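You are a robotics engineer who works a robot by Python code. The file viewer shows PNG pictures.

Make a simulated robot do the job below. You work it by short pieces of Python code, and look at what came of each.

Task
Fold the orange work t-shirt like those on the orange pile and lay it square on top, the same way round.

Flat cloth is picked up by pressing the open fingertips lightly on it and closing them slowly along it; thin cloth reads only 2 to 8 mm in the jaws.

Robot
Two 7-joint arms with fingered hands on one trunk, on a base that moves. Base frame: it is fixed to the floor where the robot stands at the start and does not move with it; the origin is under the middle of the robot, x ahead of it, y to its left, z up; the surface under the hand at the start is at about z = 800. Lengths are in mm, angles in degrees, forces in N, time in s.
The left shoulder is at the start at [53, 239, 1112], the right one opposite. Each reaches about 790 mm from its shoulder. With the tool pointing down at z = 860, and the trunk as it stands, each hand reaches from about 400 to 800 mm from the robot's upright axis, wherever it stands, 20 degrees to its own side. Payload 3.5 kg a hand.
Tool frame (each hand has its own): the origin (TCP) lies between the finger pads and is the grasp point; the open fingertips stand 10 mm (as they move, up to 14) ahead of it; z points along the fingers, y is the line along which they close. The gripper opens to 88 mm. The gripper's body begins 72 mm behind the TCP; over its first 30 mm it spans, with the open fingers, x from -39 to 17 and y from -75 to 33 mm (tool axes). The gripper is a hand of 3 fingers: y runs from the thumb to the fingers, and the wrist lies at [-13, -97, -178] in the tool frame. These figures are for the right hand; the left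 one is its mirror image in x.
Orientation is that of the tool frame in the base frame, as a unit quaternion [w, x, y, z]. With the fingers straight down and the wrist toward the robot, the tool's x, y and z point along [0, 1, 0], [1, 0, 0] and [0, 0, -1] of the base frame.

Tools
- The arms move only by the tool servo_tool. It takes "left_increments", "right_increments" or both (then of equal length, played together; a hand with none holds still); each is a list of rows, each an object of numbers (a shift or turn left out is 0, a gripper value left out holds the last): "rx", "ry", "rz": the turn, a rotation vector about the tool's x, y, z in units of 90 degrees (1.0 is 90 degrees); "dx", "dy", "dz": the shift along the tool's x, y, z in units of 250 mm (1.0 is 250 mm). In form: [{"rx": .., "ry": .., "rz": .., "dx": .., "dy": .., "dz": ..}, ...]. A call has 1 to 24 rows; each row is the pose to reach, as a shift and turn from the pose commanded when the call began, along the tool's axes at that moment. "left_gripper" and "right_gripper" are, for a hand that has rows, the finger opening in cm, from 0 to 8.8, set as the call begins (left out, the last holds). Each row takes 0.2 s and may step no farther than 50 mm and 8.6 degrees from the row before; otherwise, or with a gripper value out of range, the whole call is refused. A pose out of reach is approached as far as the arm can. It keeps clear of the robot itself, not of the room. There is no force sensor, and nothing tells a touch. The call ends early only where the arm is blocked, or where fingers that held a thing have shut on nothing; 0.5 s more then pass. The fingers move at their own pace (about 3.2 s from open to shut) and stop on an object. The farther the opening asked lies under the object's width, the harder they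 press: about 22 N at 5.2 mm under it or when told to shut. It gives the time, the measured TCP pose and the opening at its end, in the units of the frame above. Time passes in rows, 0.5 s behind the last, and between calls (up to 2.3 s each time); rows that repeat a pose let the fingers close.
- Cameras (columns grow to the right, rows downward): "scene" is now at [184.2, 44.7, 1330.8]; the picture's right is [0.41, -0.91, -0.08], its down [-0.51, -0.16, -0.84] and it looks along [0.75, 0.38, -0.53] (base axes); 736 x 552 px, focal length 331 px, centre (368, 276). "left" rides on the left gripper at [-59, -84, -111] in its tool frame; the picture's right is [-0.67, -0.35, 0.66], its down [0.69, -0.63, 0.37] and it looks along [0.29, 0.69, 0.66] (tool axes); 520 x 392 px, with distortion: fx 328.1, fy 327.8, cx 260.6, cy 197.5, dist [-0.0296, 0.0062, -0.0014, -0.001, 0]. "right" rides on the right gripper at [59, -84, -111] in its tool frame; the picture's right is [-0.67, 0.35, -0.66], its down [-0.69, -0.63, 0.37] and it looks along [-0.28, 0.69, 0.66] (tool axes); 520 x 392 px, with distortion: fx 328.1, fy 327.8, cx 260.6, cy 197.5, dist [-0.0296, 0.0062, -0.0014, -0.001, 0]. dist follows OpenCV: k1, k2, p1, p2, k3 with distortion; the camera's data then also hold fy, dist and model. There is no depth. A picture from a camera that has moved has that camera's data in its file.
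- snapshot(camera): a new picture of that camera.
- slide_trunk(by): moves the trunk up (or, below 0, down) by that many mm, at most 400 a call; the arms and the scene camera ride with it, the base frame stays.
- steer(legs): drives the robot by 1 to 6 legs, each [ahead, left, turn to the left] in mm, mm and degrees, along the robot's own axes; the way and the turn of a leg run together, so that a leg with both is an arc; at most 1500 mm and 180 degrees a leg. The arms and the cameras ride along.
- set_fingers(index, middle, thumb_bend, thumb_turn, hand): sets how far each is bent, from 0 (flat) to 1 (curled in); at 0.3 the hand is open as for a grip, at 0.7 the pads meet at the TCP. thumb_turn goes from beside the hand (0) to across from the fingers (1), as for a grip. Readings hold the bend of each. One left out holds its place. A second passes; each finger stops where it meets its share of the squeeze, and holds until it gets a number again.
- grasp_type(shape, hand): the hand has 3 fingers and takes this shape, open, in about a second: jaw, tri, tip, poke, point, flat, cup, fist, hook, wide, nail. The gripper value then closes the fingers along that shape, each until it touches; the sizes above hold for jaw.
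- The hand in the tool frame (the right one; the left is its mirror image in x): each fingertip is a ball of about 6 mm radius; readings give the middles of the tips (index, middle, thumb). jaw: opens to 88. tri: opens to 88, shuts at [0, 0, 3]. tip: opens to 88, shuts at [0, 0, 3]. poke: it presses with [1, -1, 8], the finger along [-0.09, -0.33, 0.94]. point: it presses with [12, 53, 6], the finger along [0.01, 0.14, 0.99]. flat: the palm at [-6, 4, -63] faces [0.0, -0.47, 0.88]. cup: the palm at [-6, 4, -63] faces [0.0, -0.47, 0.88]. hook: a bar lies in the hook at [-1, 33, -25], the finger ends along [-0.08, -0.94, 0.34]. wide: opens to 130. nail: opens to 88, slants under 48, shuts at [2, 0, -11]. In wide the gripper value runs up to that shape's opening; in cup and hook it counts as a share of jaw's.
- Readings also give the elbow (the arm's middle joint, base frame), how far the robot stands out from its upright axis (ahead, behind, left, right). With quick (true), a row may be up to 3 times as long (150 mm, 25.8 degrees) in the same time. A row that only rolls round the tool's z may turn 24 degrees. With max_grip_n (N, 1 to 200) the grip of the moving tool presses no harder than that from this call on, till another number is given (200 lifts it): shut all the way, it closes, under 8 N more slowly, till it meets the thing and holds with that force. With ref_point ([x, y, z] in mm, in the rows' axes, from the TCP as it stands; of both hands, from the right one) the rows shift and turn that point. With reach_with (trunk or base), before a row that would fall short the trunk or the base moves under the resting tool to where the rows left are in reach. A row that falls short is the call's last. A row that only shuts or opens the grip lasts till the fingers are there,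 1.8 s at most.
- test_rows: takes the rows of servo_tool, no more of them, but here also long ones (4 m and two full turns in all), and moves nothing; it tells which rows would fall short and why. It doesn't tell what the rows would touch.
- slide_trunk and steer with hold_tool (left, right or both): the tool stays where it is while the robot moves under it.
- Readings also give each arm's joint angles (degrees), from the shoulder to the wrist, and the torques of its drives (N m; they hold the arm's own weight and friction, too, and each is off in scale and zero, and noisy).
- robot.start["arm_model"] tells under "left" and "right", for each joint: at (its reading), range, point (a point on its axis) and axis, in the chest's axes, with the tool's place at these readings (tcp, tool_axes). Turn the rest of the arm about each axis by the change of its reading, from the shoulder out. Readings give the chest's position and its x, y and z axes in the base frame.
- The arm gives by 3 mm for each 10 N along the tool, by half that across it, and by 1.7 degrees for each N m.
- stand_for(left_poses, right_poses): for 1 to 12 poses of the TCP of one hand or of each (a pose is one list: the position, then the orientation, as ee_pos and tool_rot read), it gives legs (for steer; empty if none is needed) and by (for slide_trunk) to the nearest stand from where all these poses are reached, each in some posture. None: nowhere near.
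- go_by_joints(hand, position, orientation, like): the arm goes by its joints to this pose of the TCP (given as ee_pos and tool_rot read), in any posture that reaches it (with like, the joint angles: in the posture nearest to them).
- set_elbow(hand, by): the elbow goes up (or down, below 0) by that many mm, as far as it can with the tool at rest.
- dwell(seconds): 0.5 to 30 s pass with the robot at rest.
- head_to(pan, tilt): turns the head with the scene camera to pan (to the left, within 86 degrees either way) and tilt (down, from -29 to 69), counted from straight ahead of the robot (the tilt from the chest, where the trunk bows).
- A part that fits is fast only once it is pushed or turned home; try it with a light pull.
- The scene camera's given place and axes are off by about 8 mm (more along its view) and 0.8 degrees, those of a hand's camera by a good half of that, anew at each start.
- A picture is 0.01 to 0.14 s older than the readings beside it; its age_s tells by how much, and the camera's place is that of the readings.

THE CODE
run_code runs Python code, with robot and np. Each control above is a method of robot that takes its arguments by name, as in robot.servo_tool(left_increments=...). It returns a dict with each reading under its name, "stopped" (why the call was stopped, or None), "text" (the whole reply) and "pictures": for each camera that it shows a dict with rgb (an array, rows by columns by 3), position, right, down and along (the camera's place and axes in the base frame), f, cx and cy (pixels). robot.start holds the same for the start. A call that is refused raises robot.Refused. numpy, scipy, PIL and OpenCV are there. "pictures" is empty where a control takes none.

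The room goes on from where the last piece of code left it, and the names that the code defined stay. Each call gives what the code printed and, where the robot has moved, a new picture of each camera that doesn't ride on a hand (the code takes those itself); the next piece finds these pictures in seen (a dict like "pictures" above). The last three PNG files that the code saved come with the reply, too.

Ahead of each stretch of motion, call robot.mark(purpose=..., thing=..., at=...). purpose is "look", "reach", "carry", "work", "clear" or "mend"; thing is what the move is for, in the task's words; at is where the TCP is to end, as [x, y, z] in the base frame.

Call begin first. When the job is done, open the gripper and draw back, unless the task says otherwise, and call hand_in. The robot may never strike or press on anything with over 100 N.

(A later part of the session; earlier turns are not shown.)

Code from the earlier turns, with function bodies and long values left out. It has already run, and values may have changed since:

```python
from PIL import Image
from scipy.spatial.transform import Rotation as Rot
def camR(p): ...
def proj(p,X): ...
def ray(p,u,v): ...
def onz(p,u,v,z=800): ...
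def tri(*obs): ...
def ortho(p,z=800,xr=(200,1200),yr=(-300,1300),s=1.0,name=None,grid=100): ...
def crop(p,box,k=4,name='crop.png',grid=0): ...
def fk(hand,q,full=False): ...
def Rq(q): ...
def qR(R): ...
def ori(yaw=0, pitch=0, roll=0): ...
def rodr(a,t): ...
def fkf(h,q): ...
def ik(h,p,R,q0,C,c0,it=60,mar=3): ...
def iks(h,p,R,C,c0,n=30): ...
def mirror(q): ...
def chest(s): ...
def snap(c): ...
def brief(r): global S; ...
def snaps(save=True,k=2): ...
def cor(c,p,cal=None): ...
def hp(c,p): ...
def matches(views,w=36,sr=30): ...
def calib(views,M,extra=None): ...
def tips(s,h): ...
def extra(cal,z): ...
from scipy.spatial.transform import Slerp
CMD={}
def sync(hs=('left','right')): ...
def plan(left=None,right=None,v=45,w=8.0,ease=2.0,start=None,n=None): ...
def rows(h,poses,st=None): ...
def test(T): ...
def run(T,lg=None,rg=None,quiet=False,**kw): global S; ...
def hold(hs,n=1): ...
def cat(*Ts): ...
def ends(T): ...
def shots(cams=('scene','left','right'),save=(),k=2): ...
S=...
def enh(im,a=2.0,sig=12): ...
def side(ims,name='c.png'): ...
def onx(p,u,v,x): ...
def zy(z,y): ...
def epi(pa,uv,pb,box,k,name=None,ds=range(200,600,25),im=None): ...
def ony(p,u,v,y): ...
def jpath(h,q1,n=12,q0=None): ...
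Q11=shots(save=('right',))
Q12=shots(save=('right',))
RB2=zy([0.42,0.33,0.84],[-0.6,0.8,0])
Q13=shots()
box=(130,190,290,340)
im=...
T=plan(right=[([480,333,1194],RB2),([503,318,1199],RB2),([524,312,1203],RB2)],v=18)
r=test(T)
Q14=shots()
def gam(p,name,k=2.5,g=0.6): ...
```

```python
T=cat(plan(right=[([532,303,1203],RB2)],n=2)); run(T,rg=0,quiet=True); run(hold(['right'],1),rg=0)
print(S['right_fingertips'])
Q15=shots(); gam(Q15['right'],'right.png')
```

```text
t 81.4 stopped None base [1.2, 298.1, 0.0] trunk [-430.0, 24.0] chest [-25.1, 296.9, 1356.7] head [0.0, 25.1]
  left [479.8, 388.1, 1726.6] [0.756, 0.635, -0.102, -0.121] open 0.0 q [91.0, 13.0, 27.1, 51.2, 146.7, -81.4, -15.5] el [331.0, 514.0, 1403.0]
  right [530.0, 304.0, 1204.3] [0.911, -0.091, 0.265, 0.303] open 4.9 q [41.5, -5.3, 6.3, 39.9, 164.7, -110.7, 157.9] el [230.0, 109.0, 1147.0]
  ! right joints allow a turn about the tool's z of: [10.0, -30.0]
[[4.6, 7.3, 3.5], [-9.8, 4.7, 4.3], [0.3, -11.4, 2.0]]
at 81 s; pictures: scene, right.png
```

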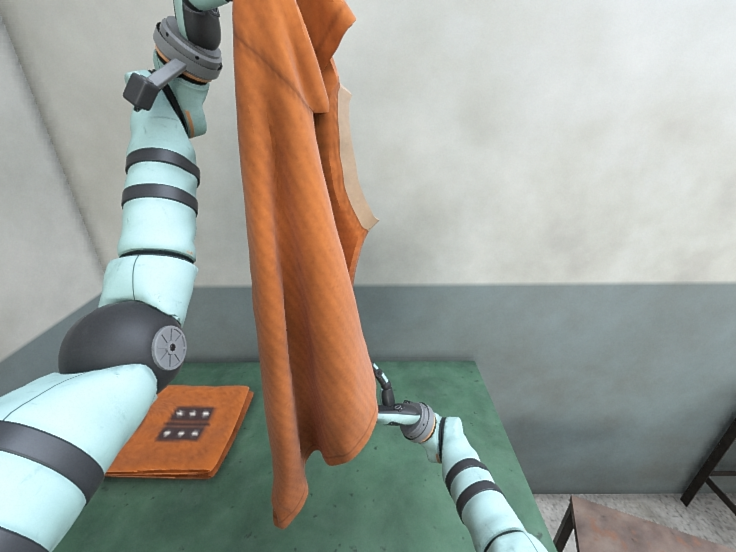

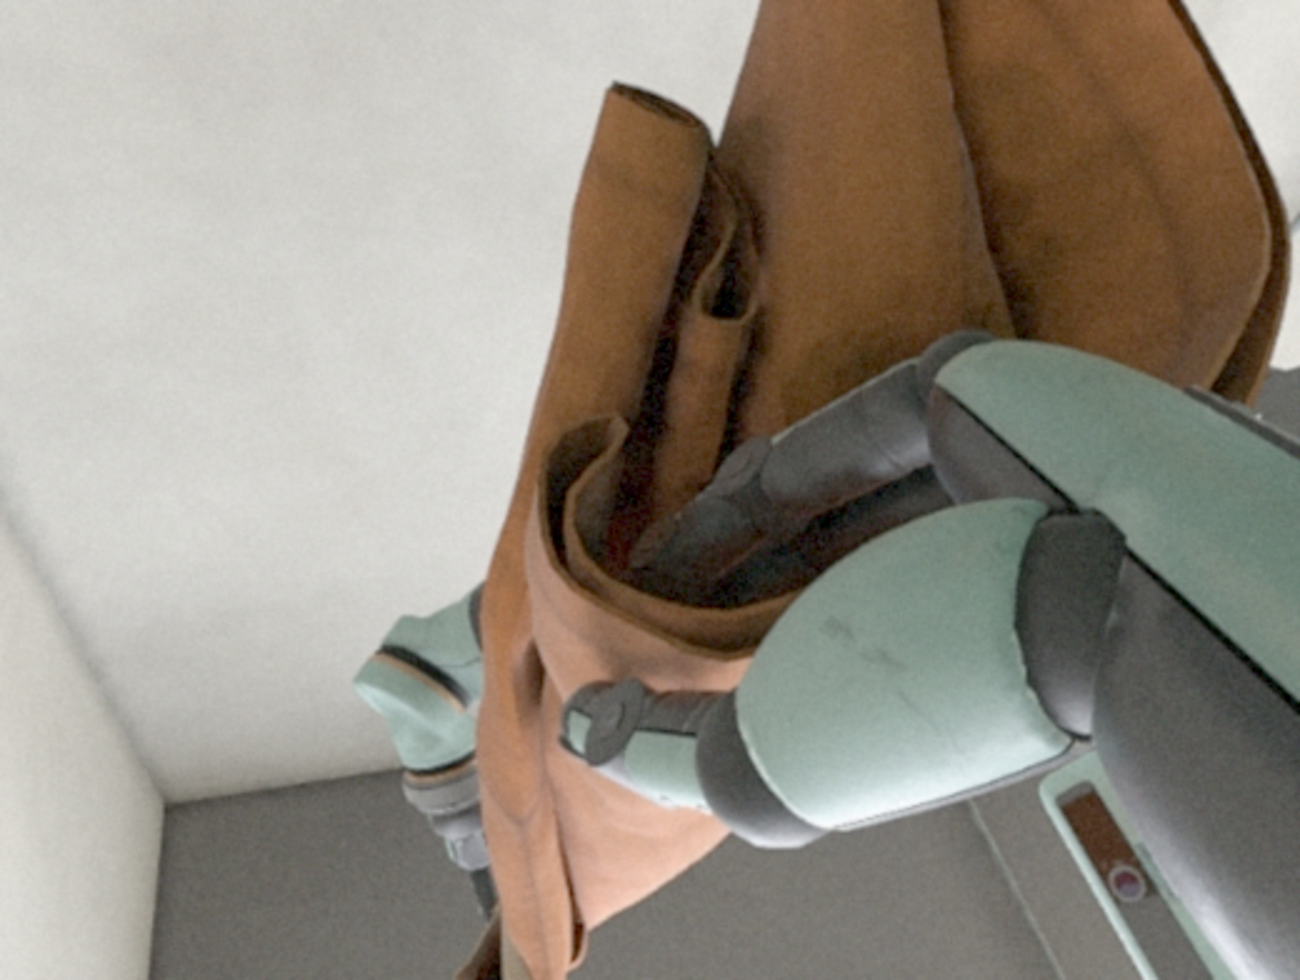

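```python
RH=zy([0.45,0.85,-0.2],[0.9,-0.45,0.0])
T=plan(left=[([520,480,1640],ori(-60,75)),([560,570,1480],ori(-10,55))],right=[([545,150,1300],zy([0.5,0.65,0.55],[0.4,0.35,-0.8])),([560,40,1480],RH)])
print([int(np.linalg.norm(a[0]-b[0])) for a,b in zip(T['left'],T['right'])]); r=test(T)
```

```text
[529, 525, 519, 512, 506, 500, 494, 489, 484, 480, 477, 474, 473, 471, 471, 471, 473, 476, 480, 486, 494, 504, 516, 525, 530]
25 rows: every row is in reach
left fingertips at the last pose, as now bent (base frame): [[563.0, 562.0, 1482.0], [563.0, 578.0, 1481.0], [555.0, 567.0, 1472.0]]
right fingertips at the last pose, as now bent (base frame): [[561.0, 43.0, 1486.0], [557.0, 42.0, 1470.0], [552.0, 46.0, 1481.0]]
at 83 s; pictures: scene
```

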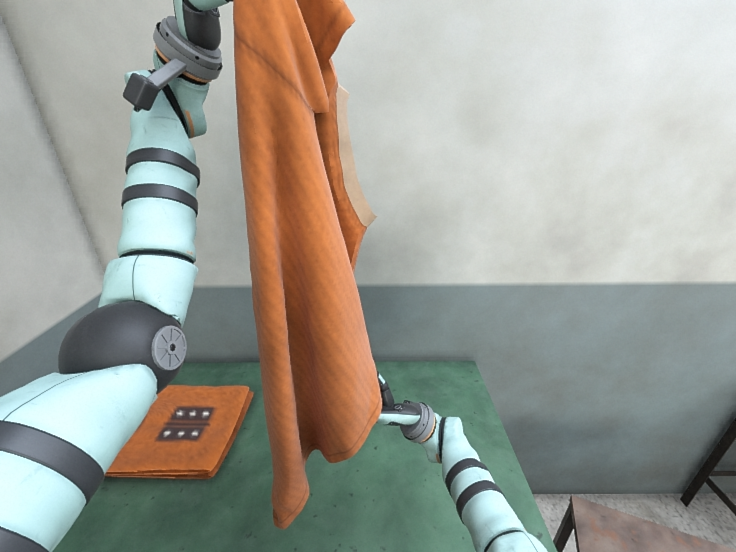

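```python
robot.mark(purpose='work',thing='spread the orange t-shirt by its side',at=[560,570,1480])
T=plan(left=[([520,480,1640],ori(-60,75)),([560,570,1480],ori(-10,55))],right=[([545,150,1300],zy([0.5,0.65,0.55],[0.4,0.35,-0.8])),([560,40,1480],RH)],w=8.4,n=24,ease=1.5)
run(T)
Q16=shots(save=('scene','left','right'))
```

```text
t 88.2 stopped None base [1.2, 298.1, 0.0] trunk [-430.0, 24.0] chest [-26.0, 296.3, 1356.4] head [0.0, 25.1]
  left [558.7, 568.4, 1481.3] [0.35, 0.683, 0.569, 0.296] open 0.0 q [50.1, 41.1, 6.8, 113.0, 56.5, -81.3, 40.6] el [254.0, 700.0, 1254.0]
  right [557.6, 39.5, 1480.3] [-0.326, 0.665, 0.398, 0.542] open 0.0 q [48.0, 57.8, -1.0, 103.9, 82.9, -69.1, 112.7] el [215.0, -167.9, 1295.0]
  ! left joints allow a turn about the tool's z of: [270.0, -140.0]
  ! right joints allow a turn about the tool's z of: [90.0, -150.0]
at 89 s; pictures: scene, scene.png, left.png, right.png
```

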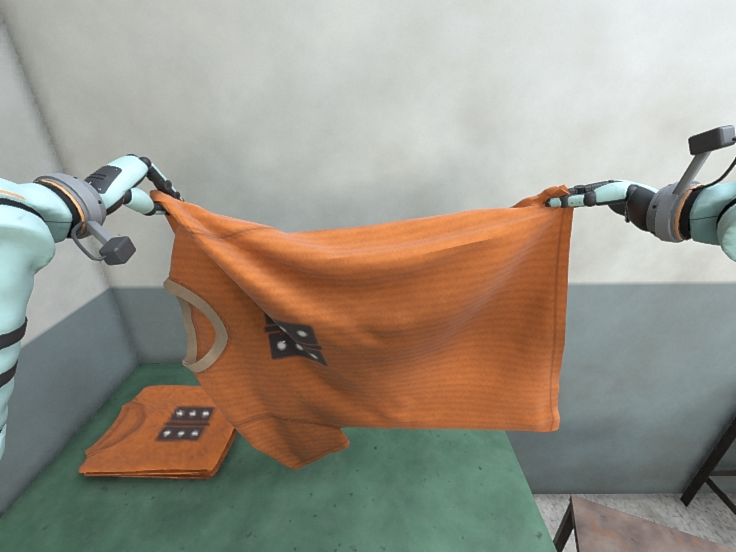

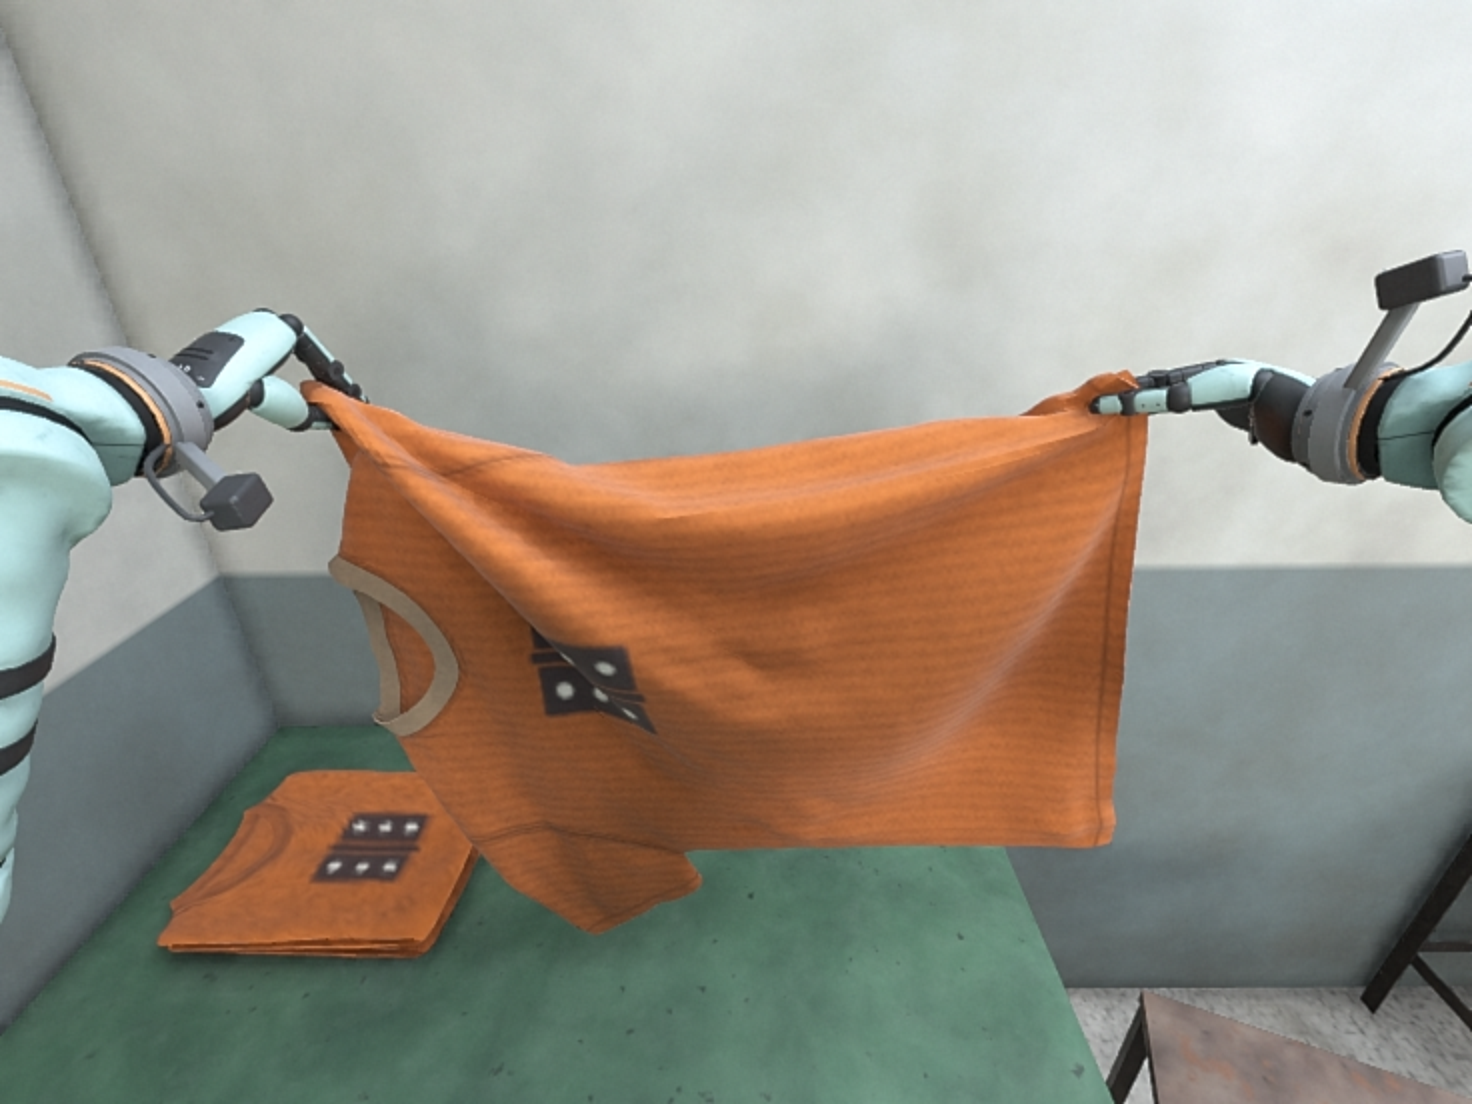

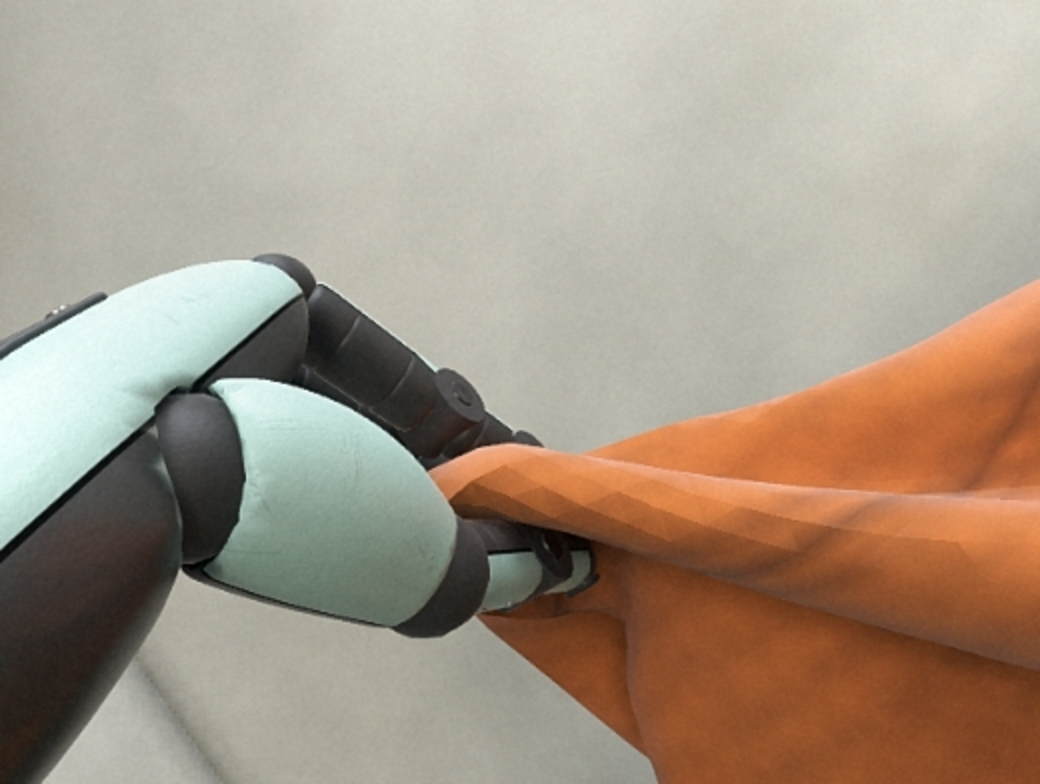

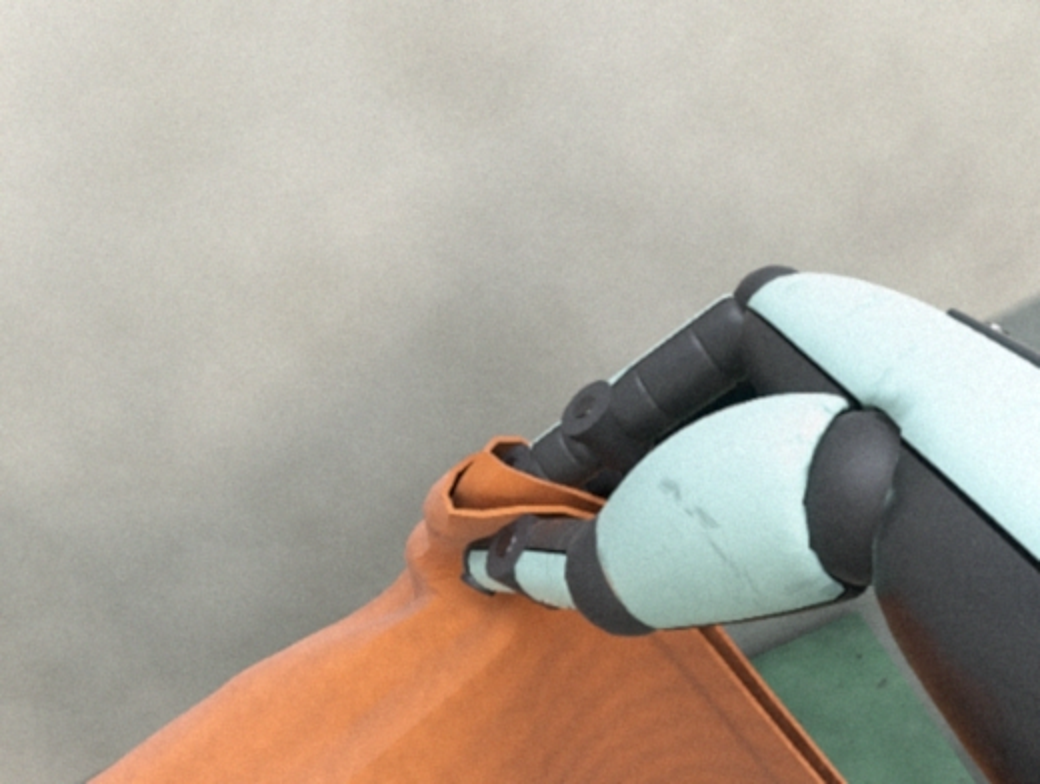

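```python
Q16=shots(('scene',))
for n,uv in [('hemA',(556,430)),('hemtop',(572,205)),('armpitA',(343,427)),('slA',(297,468)),('slA2',(350,443)),('shA',(240,425)),('neckA',(190,368)),('neckB',(165,285))]:
    print(n,onx(Q16['scene'],*uv,560).round())
crop(Q16['scene'],(120,150,620,490),2.8,'c.png',grid=20)
```

```text
hemA [ 560.  -79. 1013.]
hemtop [ 560.   10. 1472.]
armpitA [ 560.  351. 1026.]
slA [560. 456. 898.]
slA2 [560. 338. 978.]
shA [ 560.  556. 1034.]
neckA [ 560.  620. 1181.]
neckB [ 560.  618. 1350.]
at 91 s; pictures: c.png
```

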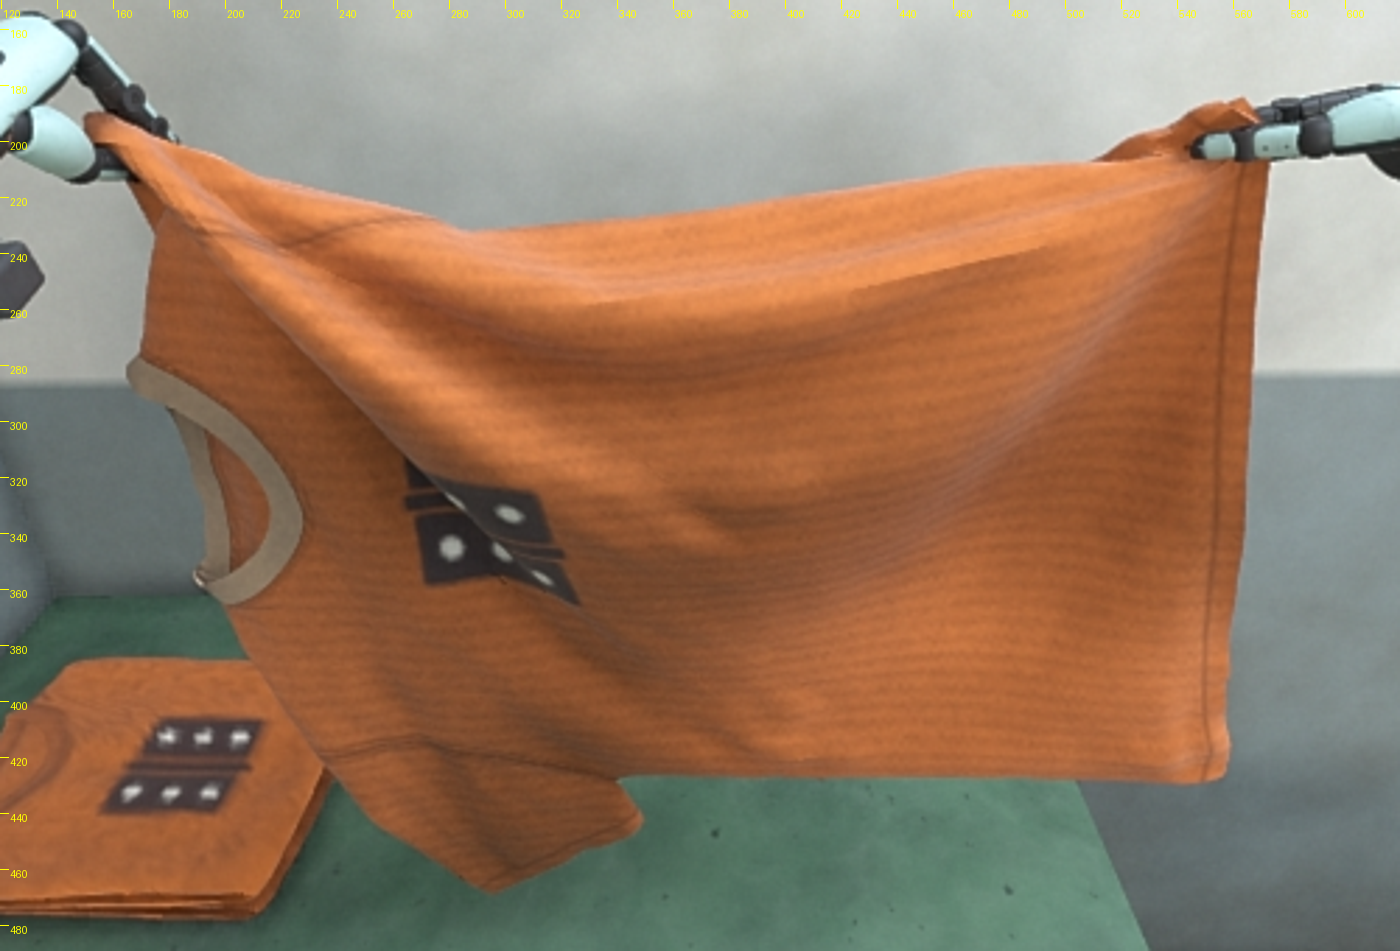

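```python
robot.mark(purpose='work',thing='draw the orange t-shirt taut',at=[560,578,1450])
run(plan(left=[([560,578,1455],ori(-10,60))],right=[([560,22,1430],RH)],v=12))
```

```text
t 93.3 stopped None base [1.2, 298.1, 0.0] trunk [-430.0, 24.0] chest [-26.2, 296.1, 1355.6] head [0.0, 25.1]
  left [558.4, 576.1, 1457.2] [0.382, 0.664, 0.558, 0.321] open 0.0 q [42.7, 38.1, 8.8, 115.9, 49.7, -70.8, 35.5] el [234.0, 697.0, 1216.0]
  right [557.0, 22.3, 1430.4] [-0.325, 0.666, 0.399, 0.541] open 0.0 q [39.0, 55.7, 2.5, 105.6, 81.5, -64.6, 106.3] el [194.0, -171.0, 1259.0]
  ! left joints allow a turn about the tool's z of: [270.0, -120.0]
  ! right joints allow a turn about the tool's z of: [90.0, -140.0]
at 93 s; pictures: scene
```

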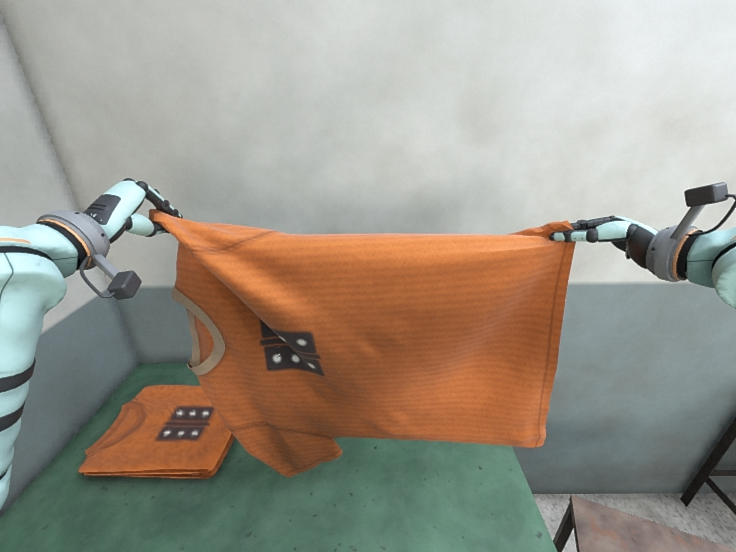

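```python
Q17=shots()
crop(Q17['scene'],(120,170,620,510),2.8,'c.png',grid=20)
print(S['left_joint torques'],S['right_joint torques'],S['left_fingertips'],S['right_fingertips'])
side([Image.fromarray(Q17[h]['rgb']) for h in('left','right')],'c2.png')
```

```text
[11.64, 6.78, 3.16, 1.65, -0.44, 0.41, -0.02] [9.97, 7.54, 4.47, 0.95, -0.25, 0.32, -0.03] [[-4.8, 2.8, 4.4], [10.4, 0.6, 2.4], [-0.7, -10.7, 2.8]] [[6.1, 1.2, 1.8], [-8.9, 0.8, 5.1], [-1.1, -6.2, 2.8]]
at 94 s; pictures: c.png, c2.png
```

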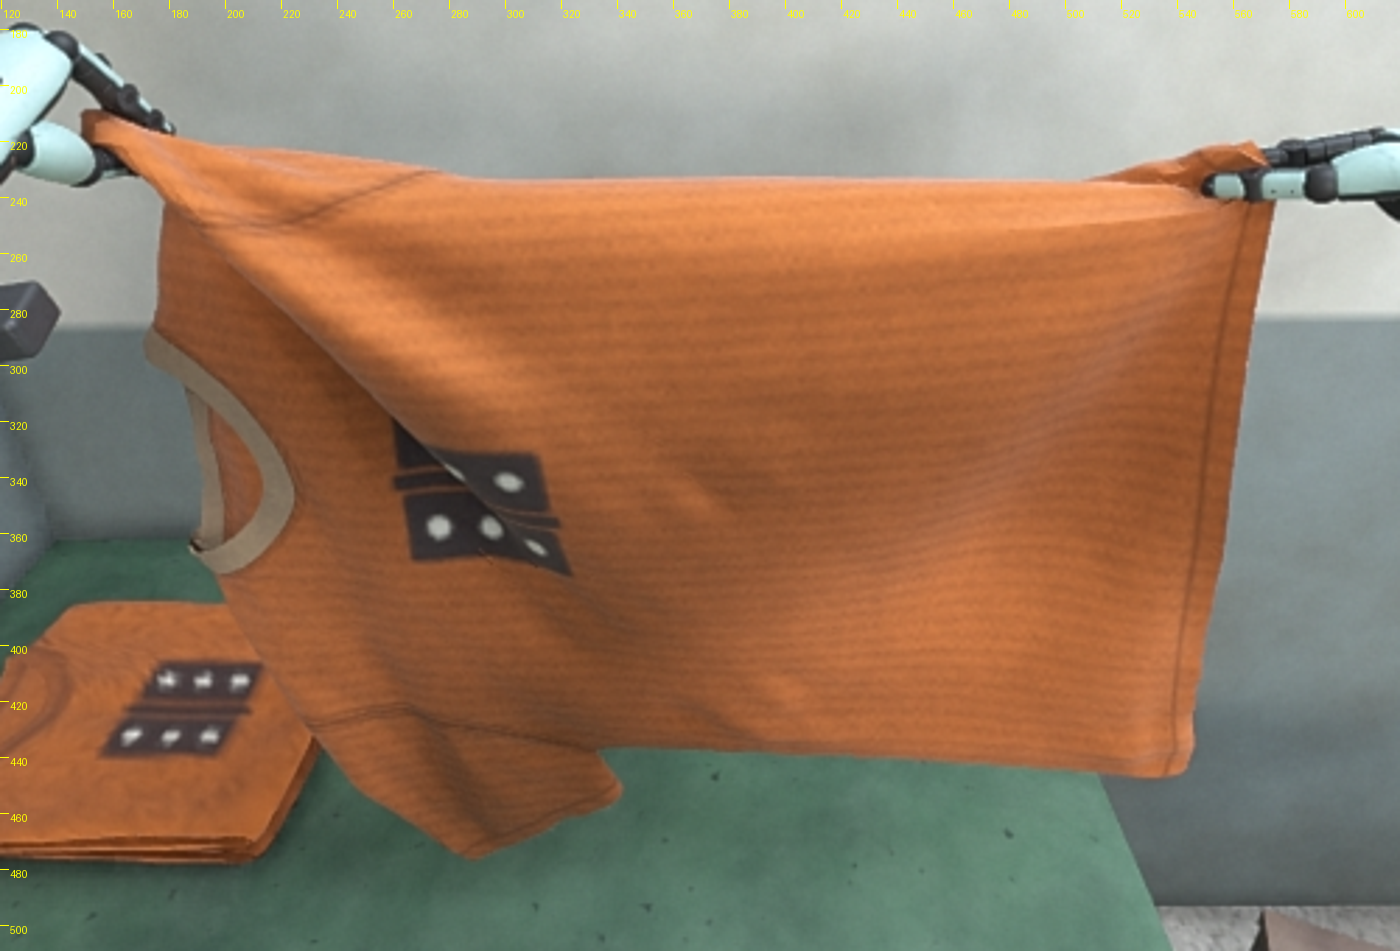

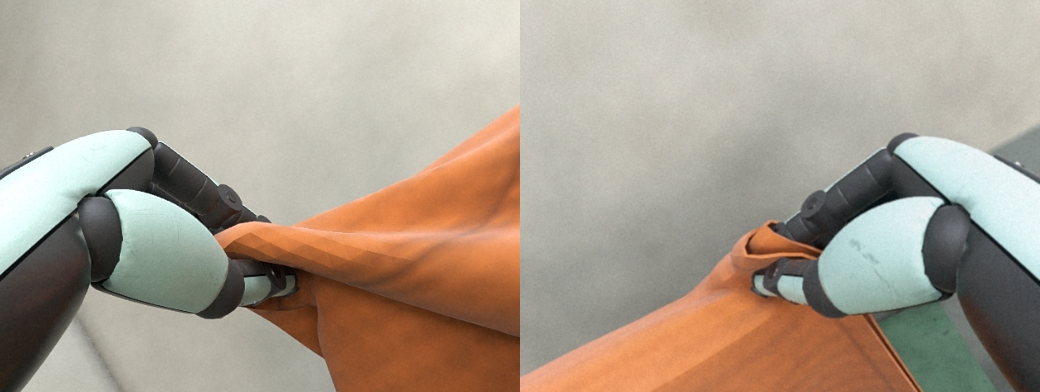

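```python
xz=[(592,1453),(640,1445),(688,1433),(733,1416),(758,1388),(754,1345),(728,1306)]
xz+= [(728-33.0*i,1306-35.0*i) for i in range(1,12)]+[(340,895),(325,880)]
def slerp(R0,R1,s): return Slerp([0,1],Rot.from_matrix([R0,R1]))(np.clip(s,0,1)).as_matrix()
RA=zy([0.8,0.56,-0.2],[0.56,-0.8,0.0]); RE=ori(55,25)
TL=[];TR=[];n=len(xz)
for i,(x,z) in enumerate(xz):
    a=min(1,(i+1)/5); b=max(0,(i-4)/(n-5))
    TL.append((np.array([x,578-6*a,z]),slerp(ori(-10,60),ori(-10,66),a) if b==0 else slerp(ori(-10,66),ori(-10,30),b)))
    TR.append((np.array([x+22*b**2,22-4*a,z-25+20*b**2]),slerp(RH,RA,a) if b==0 else slerp(RA,RE,b)))
T={'left':TL,'right':TR}
for h in T:
    pp=[CMD[h]]+T[h]; print(max(np.linalg.norm(a[0]-b[0]) for a,b in zip(pp,pp[1:])),max(np.degrees(Rot.from_matrix(a[1].T@b[1]).magnitude()) for a,b in zip(pp,pp[1:])))
r=test(T)
```

```text
49.49181750552307 2.4000000000000066
49.48373470141477 7.588281903396223
20 rows: every row is in reach
left fingertips at the last pose, as now bent (base frame): [[326.0, 566.0, 880.0], [326.0, 582.0, 881.0], [315.0, 572.0, 875.0]]
right fingertips at the last pose, as now bent (base frame): [[339.0, 26.0, 874.0], [352.0, 18.0, 873.0], [341.0, 17.0, 871.0]]
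at 94 s; pictures: scene
```

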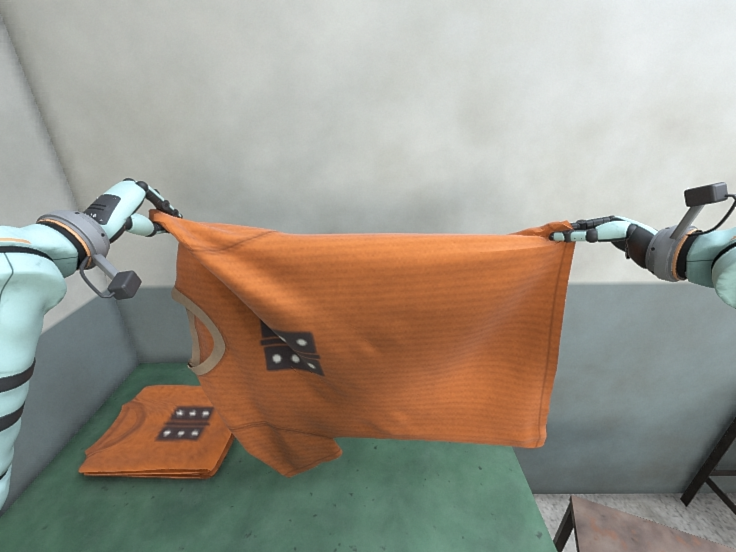

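```python
robot.mark(purpose='work',thing='lay the orange t-shirt flat, print down',at=[325,572,880])
if run(T,quiet=True):
    r=robot.head_to(pan=0,tilt=58); brief(r)
Q18=shots(save=('scene',))
ortho(Q18['scene'],z=803,xr=(150,1050),yr=(-150,850),s=1.2,name='o1.png')
```

```text
t 99.5 stopped None base [1.2, 298.1, 0.0] trunk [-430.0, 24.0] chest [-29.2, 295.8, 1356.7] head [0.0, 58.0]
  left [320.3, 571.7, 883.1] [0.199, 0.739, 0.621, 0.167] open 0.0 q [-27.0, 24.1, -12.4, 103.9, 25.7, -6.2, -4.9] el [-110.0, 648.0, 1102.0]
  right [341.4, 21.5, 877.0] [0.064, 0.296, 0.93, 0.209] open 0.0 q [11.1, 62.5, -58.5, 86.1, -12.2, 29.2, 39.6] el [74.0, -197.0, 1204.0]
at 99 s; pictures: scene, scene.png, o1.png
```

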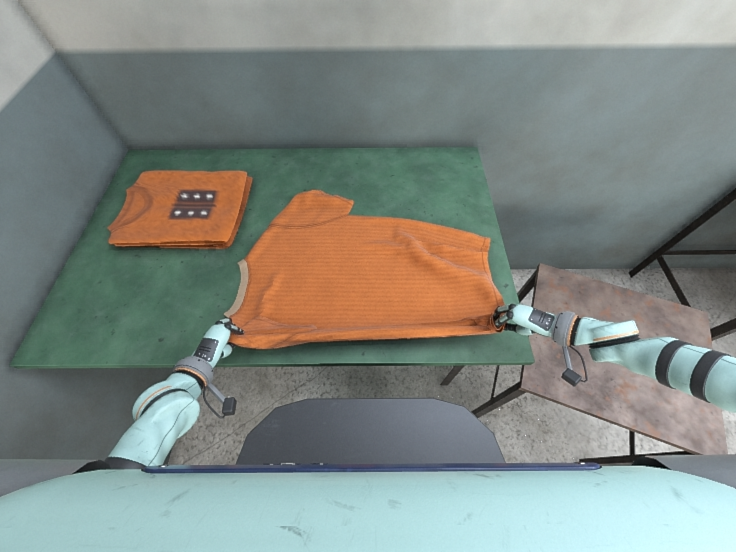

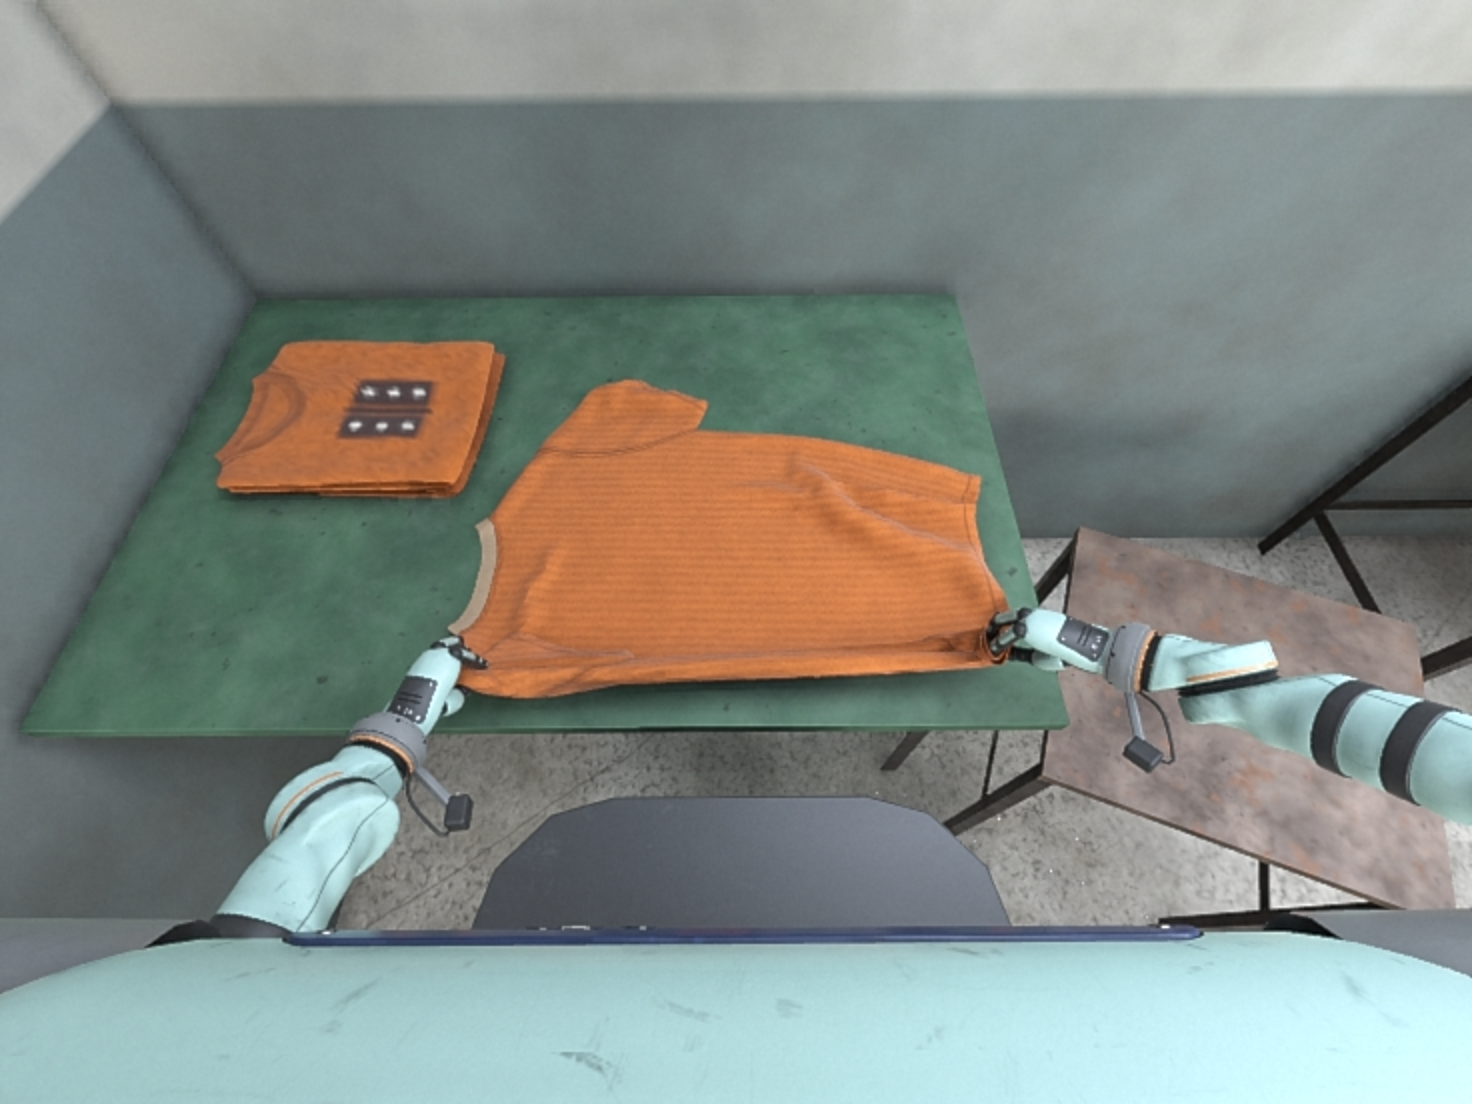

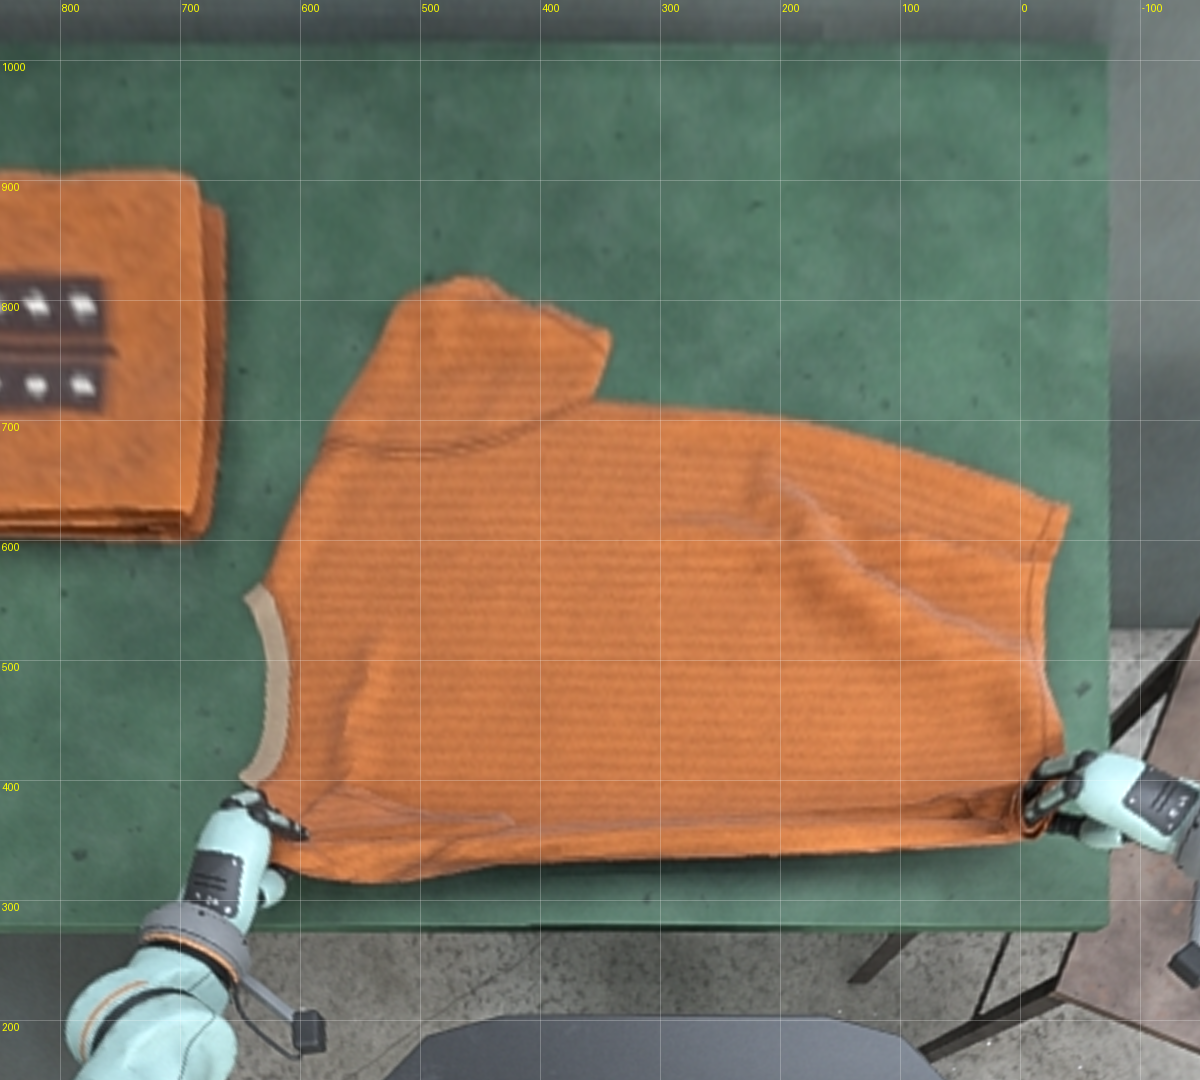

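```python
gam(Q18['left'],'left.png',2,0.8);gam(Q18['right'],'right.png',2,0.8)
enh(crop(Q18['scene'],(200,280,530,370),5.5,None,grid=20),1.5).save('c.png')
```

```text
at 99 s; pictures: left.png, right.png, c.png
```

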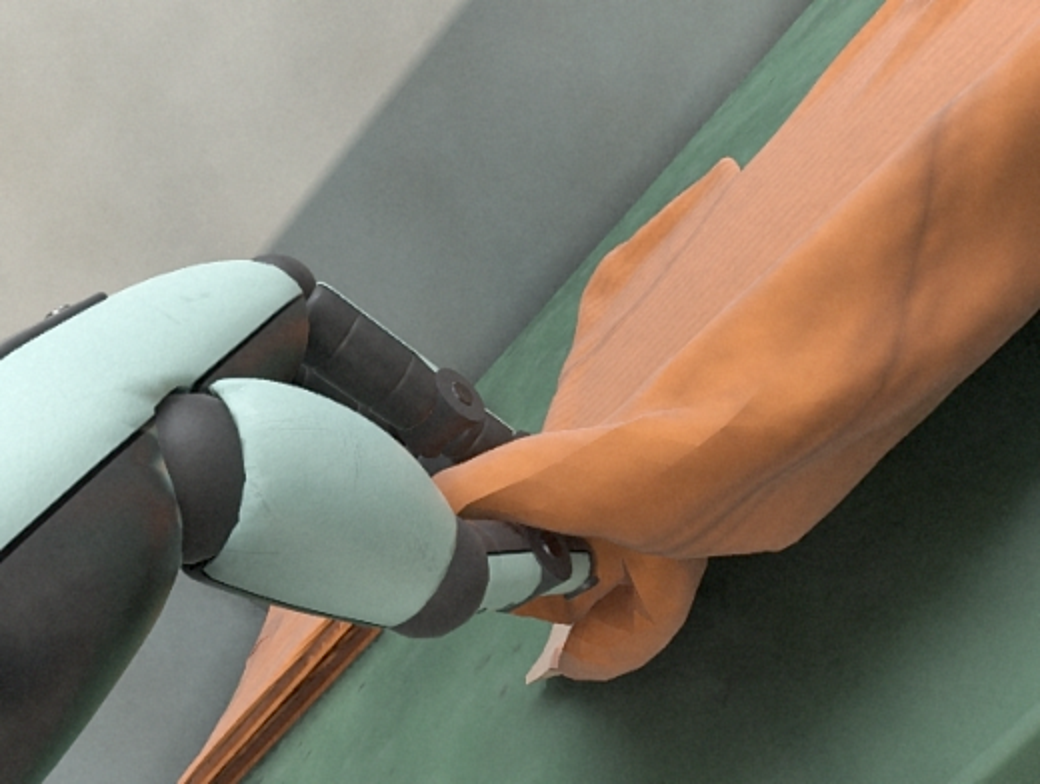

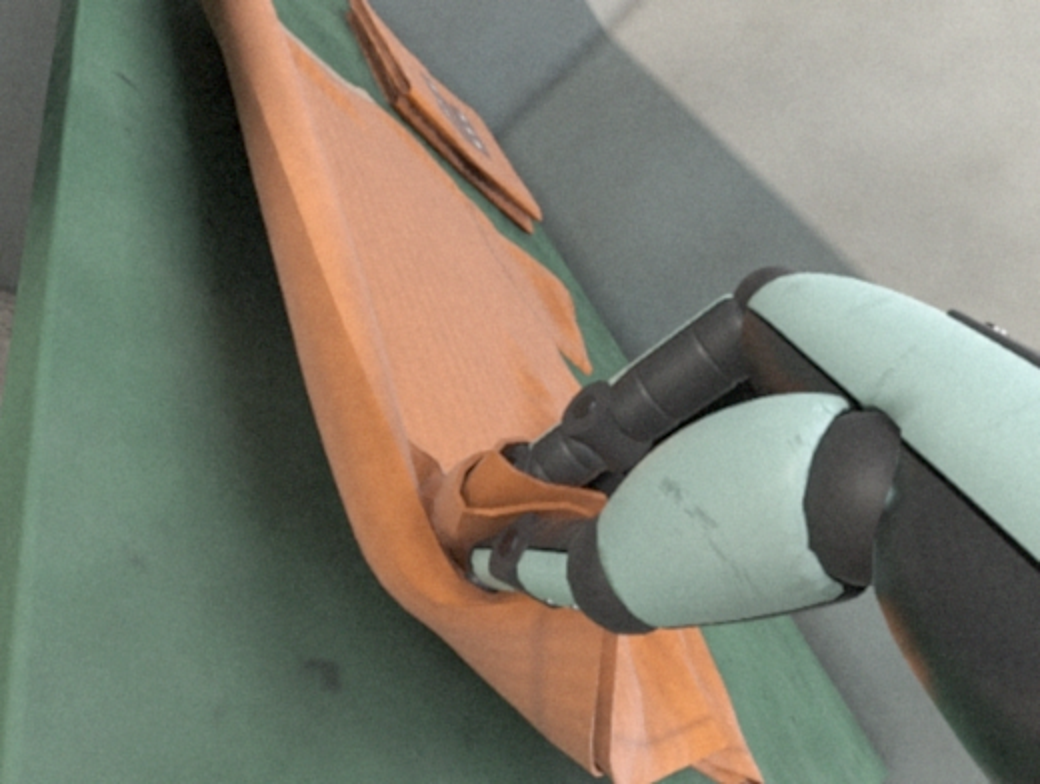

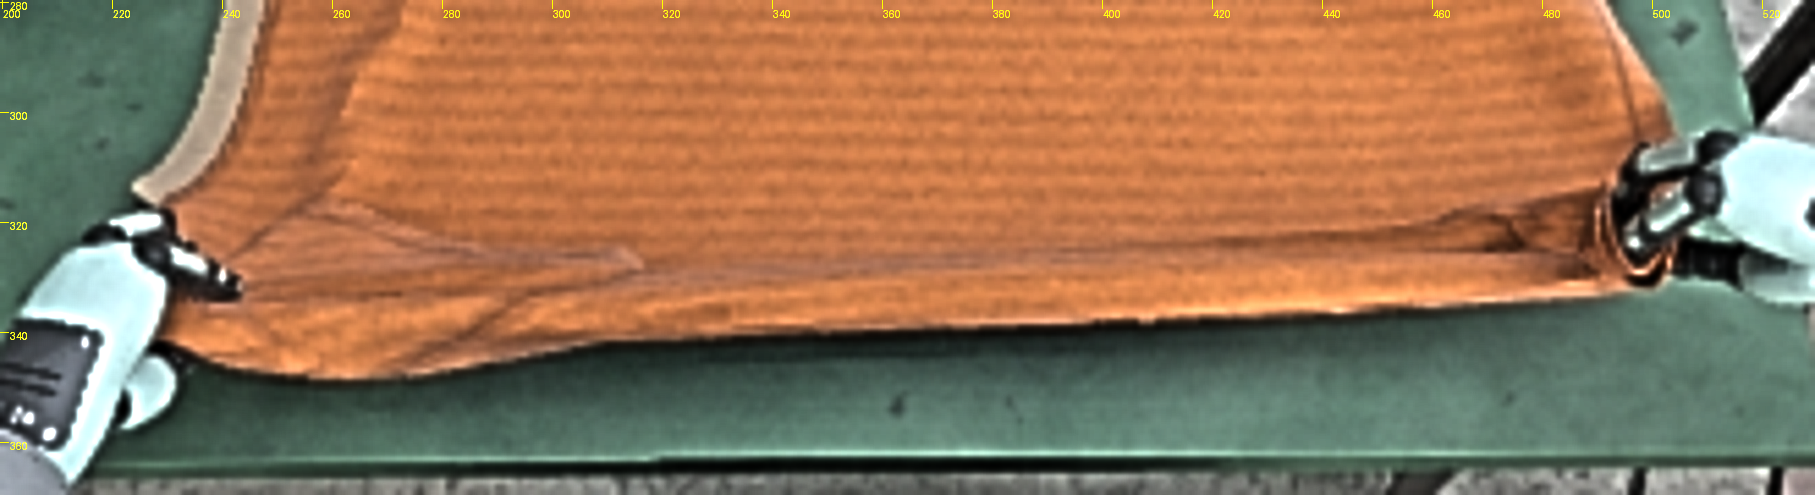

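```python
RF=zy([0.0,0.45,-0.89],[0.94,-0.3,-0.15])
T1=plan(left=[([365,572,915],ori(-8,25)),([430,572,915],ori(-5,15)),([466,572,897],ori(-3,10))],right=[([375,20,900],slerp(RE,RF,0.35)),([420,20,897],slerp(RE,RF,0.7)),([450,20,885],slerp(RE,RF,0.9))],v=25)
T2=plan(left=[([440,572,860],ori(0,8)),([398,572,823],ori(0,5))],right=[([425,20,855],RF),([384,20,823],RF)],v=22,start=ends(T1))
r=test(cat(T1,T2))
```

```text
18 rows: every row is in reach
left fingertips at the last pose, as now bent (base frame): [[397.0, 567.0, 822.0], [396.0, 583.0, 823.0], [385.0, 572.0, 820.0]]
right fingertips at the last pose, as now bent (base frame): [[382.0, 30.0, 824.0], [378.0, 17.0, 815.0], [374.0, 24.0, 821.0]]
at 99 s; pictures: scene
```

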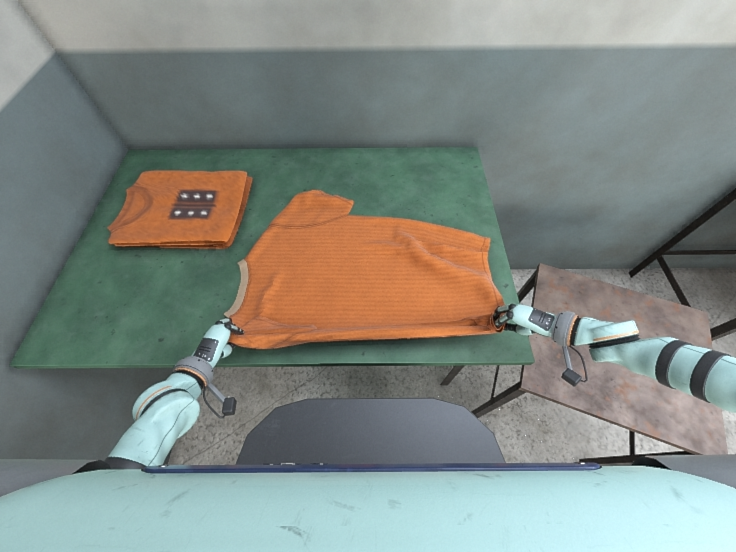

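```python
robot.mark(purpose='work',thing='fold the near side of the orange t-shirt in',at=[398,572,823])
run(T1)
def look(z=805,xr=(230,880),yr=(-100,720),s=1.6,hands=True,name='o1.png',e=1.0):
    Q=shots(); I=ortho(Q['scene'],z=z,xr=xr,yr=yr,s=s,grid=50)
    I.save(name)
    if hands: side([Image.fromarray(Q[h]['rgb']).resize((780,588),Image.BICUBIC) for h in('left','right')],'hands.png')
    return Q
Q19=look()
```

```text
t 102.6 stopped None base [1.2, 298.1, 0.0] trunk [-430.0, 24.0] chest [-27.5, 295.8, 1356.9] head [0.0, 58.0]
  left [462.3, 571.8, 900.0] [0.06, 0.723, 0.685, 0.06] open 0.0 q [1.9, 13.0, -2.5, 93.6, 26.9, -55.9, 15.8] el [49.0, 603.0, 1065.1]
  right [445.7, 22.8, 885.6] [-0.168, 0.76, 0.611, 0.146] open 0.0 q [26.5, 57.7, -62.5, 88.7, 36.2, -27.3, 89.5] el [141.0, -175.0, 1207.0]
  ! left joints allow a turn about the tool's z of: [270.0, -30.0]
  ! right joints allow a turn about the tool's z of: [100.0, -90.0]
at 103 s; pictures: scene, o1.png, hands.png
```

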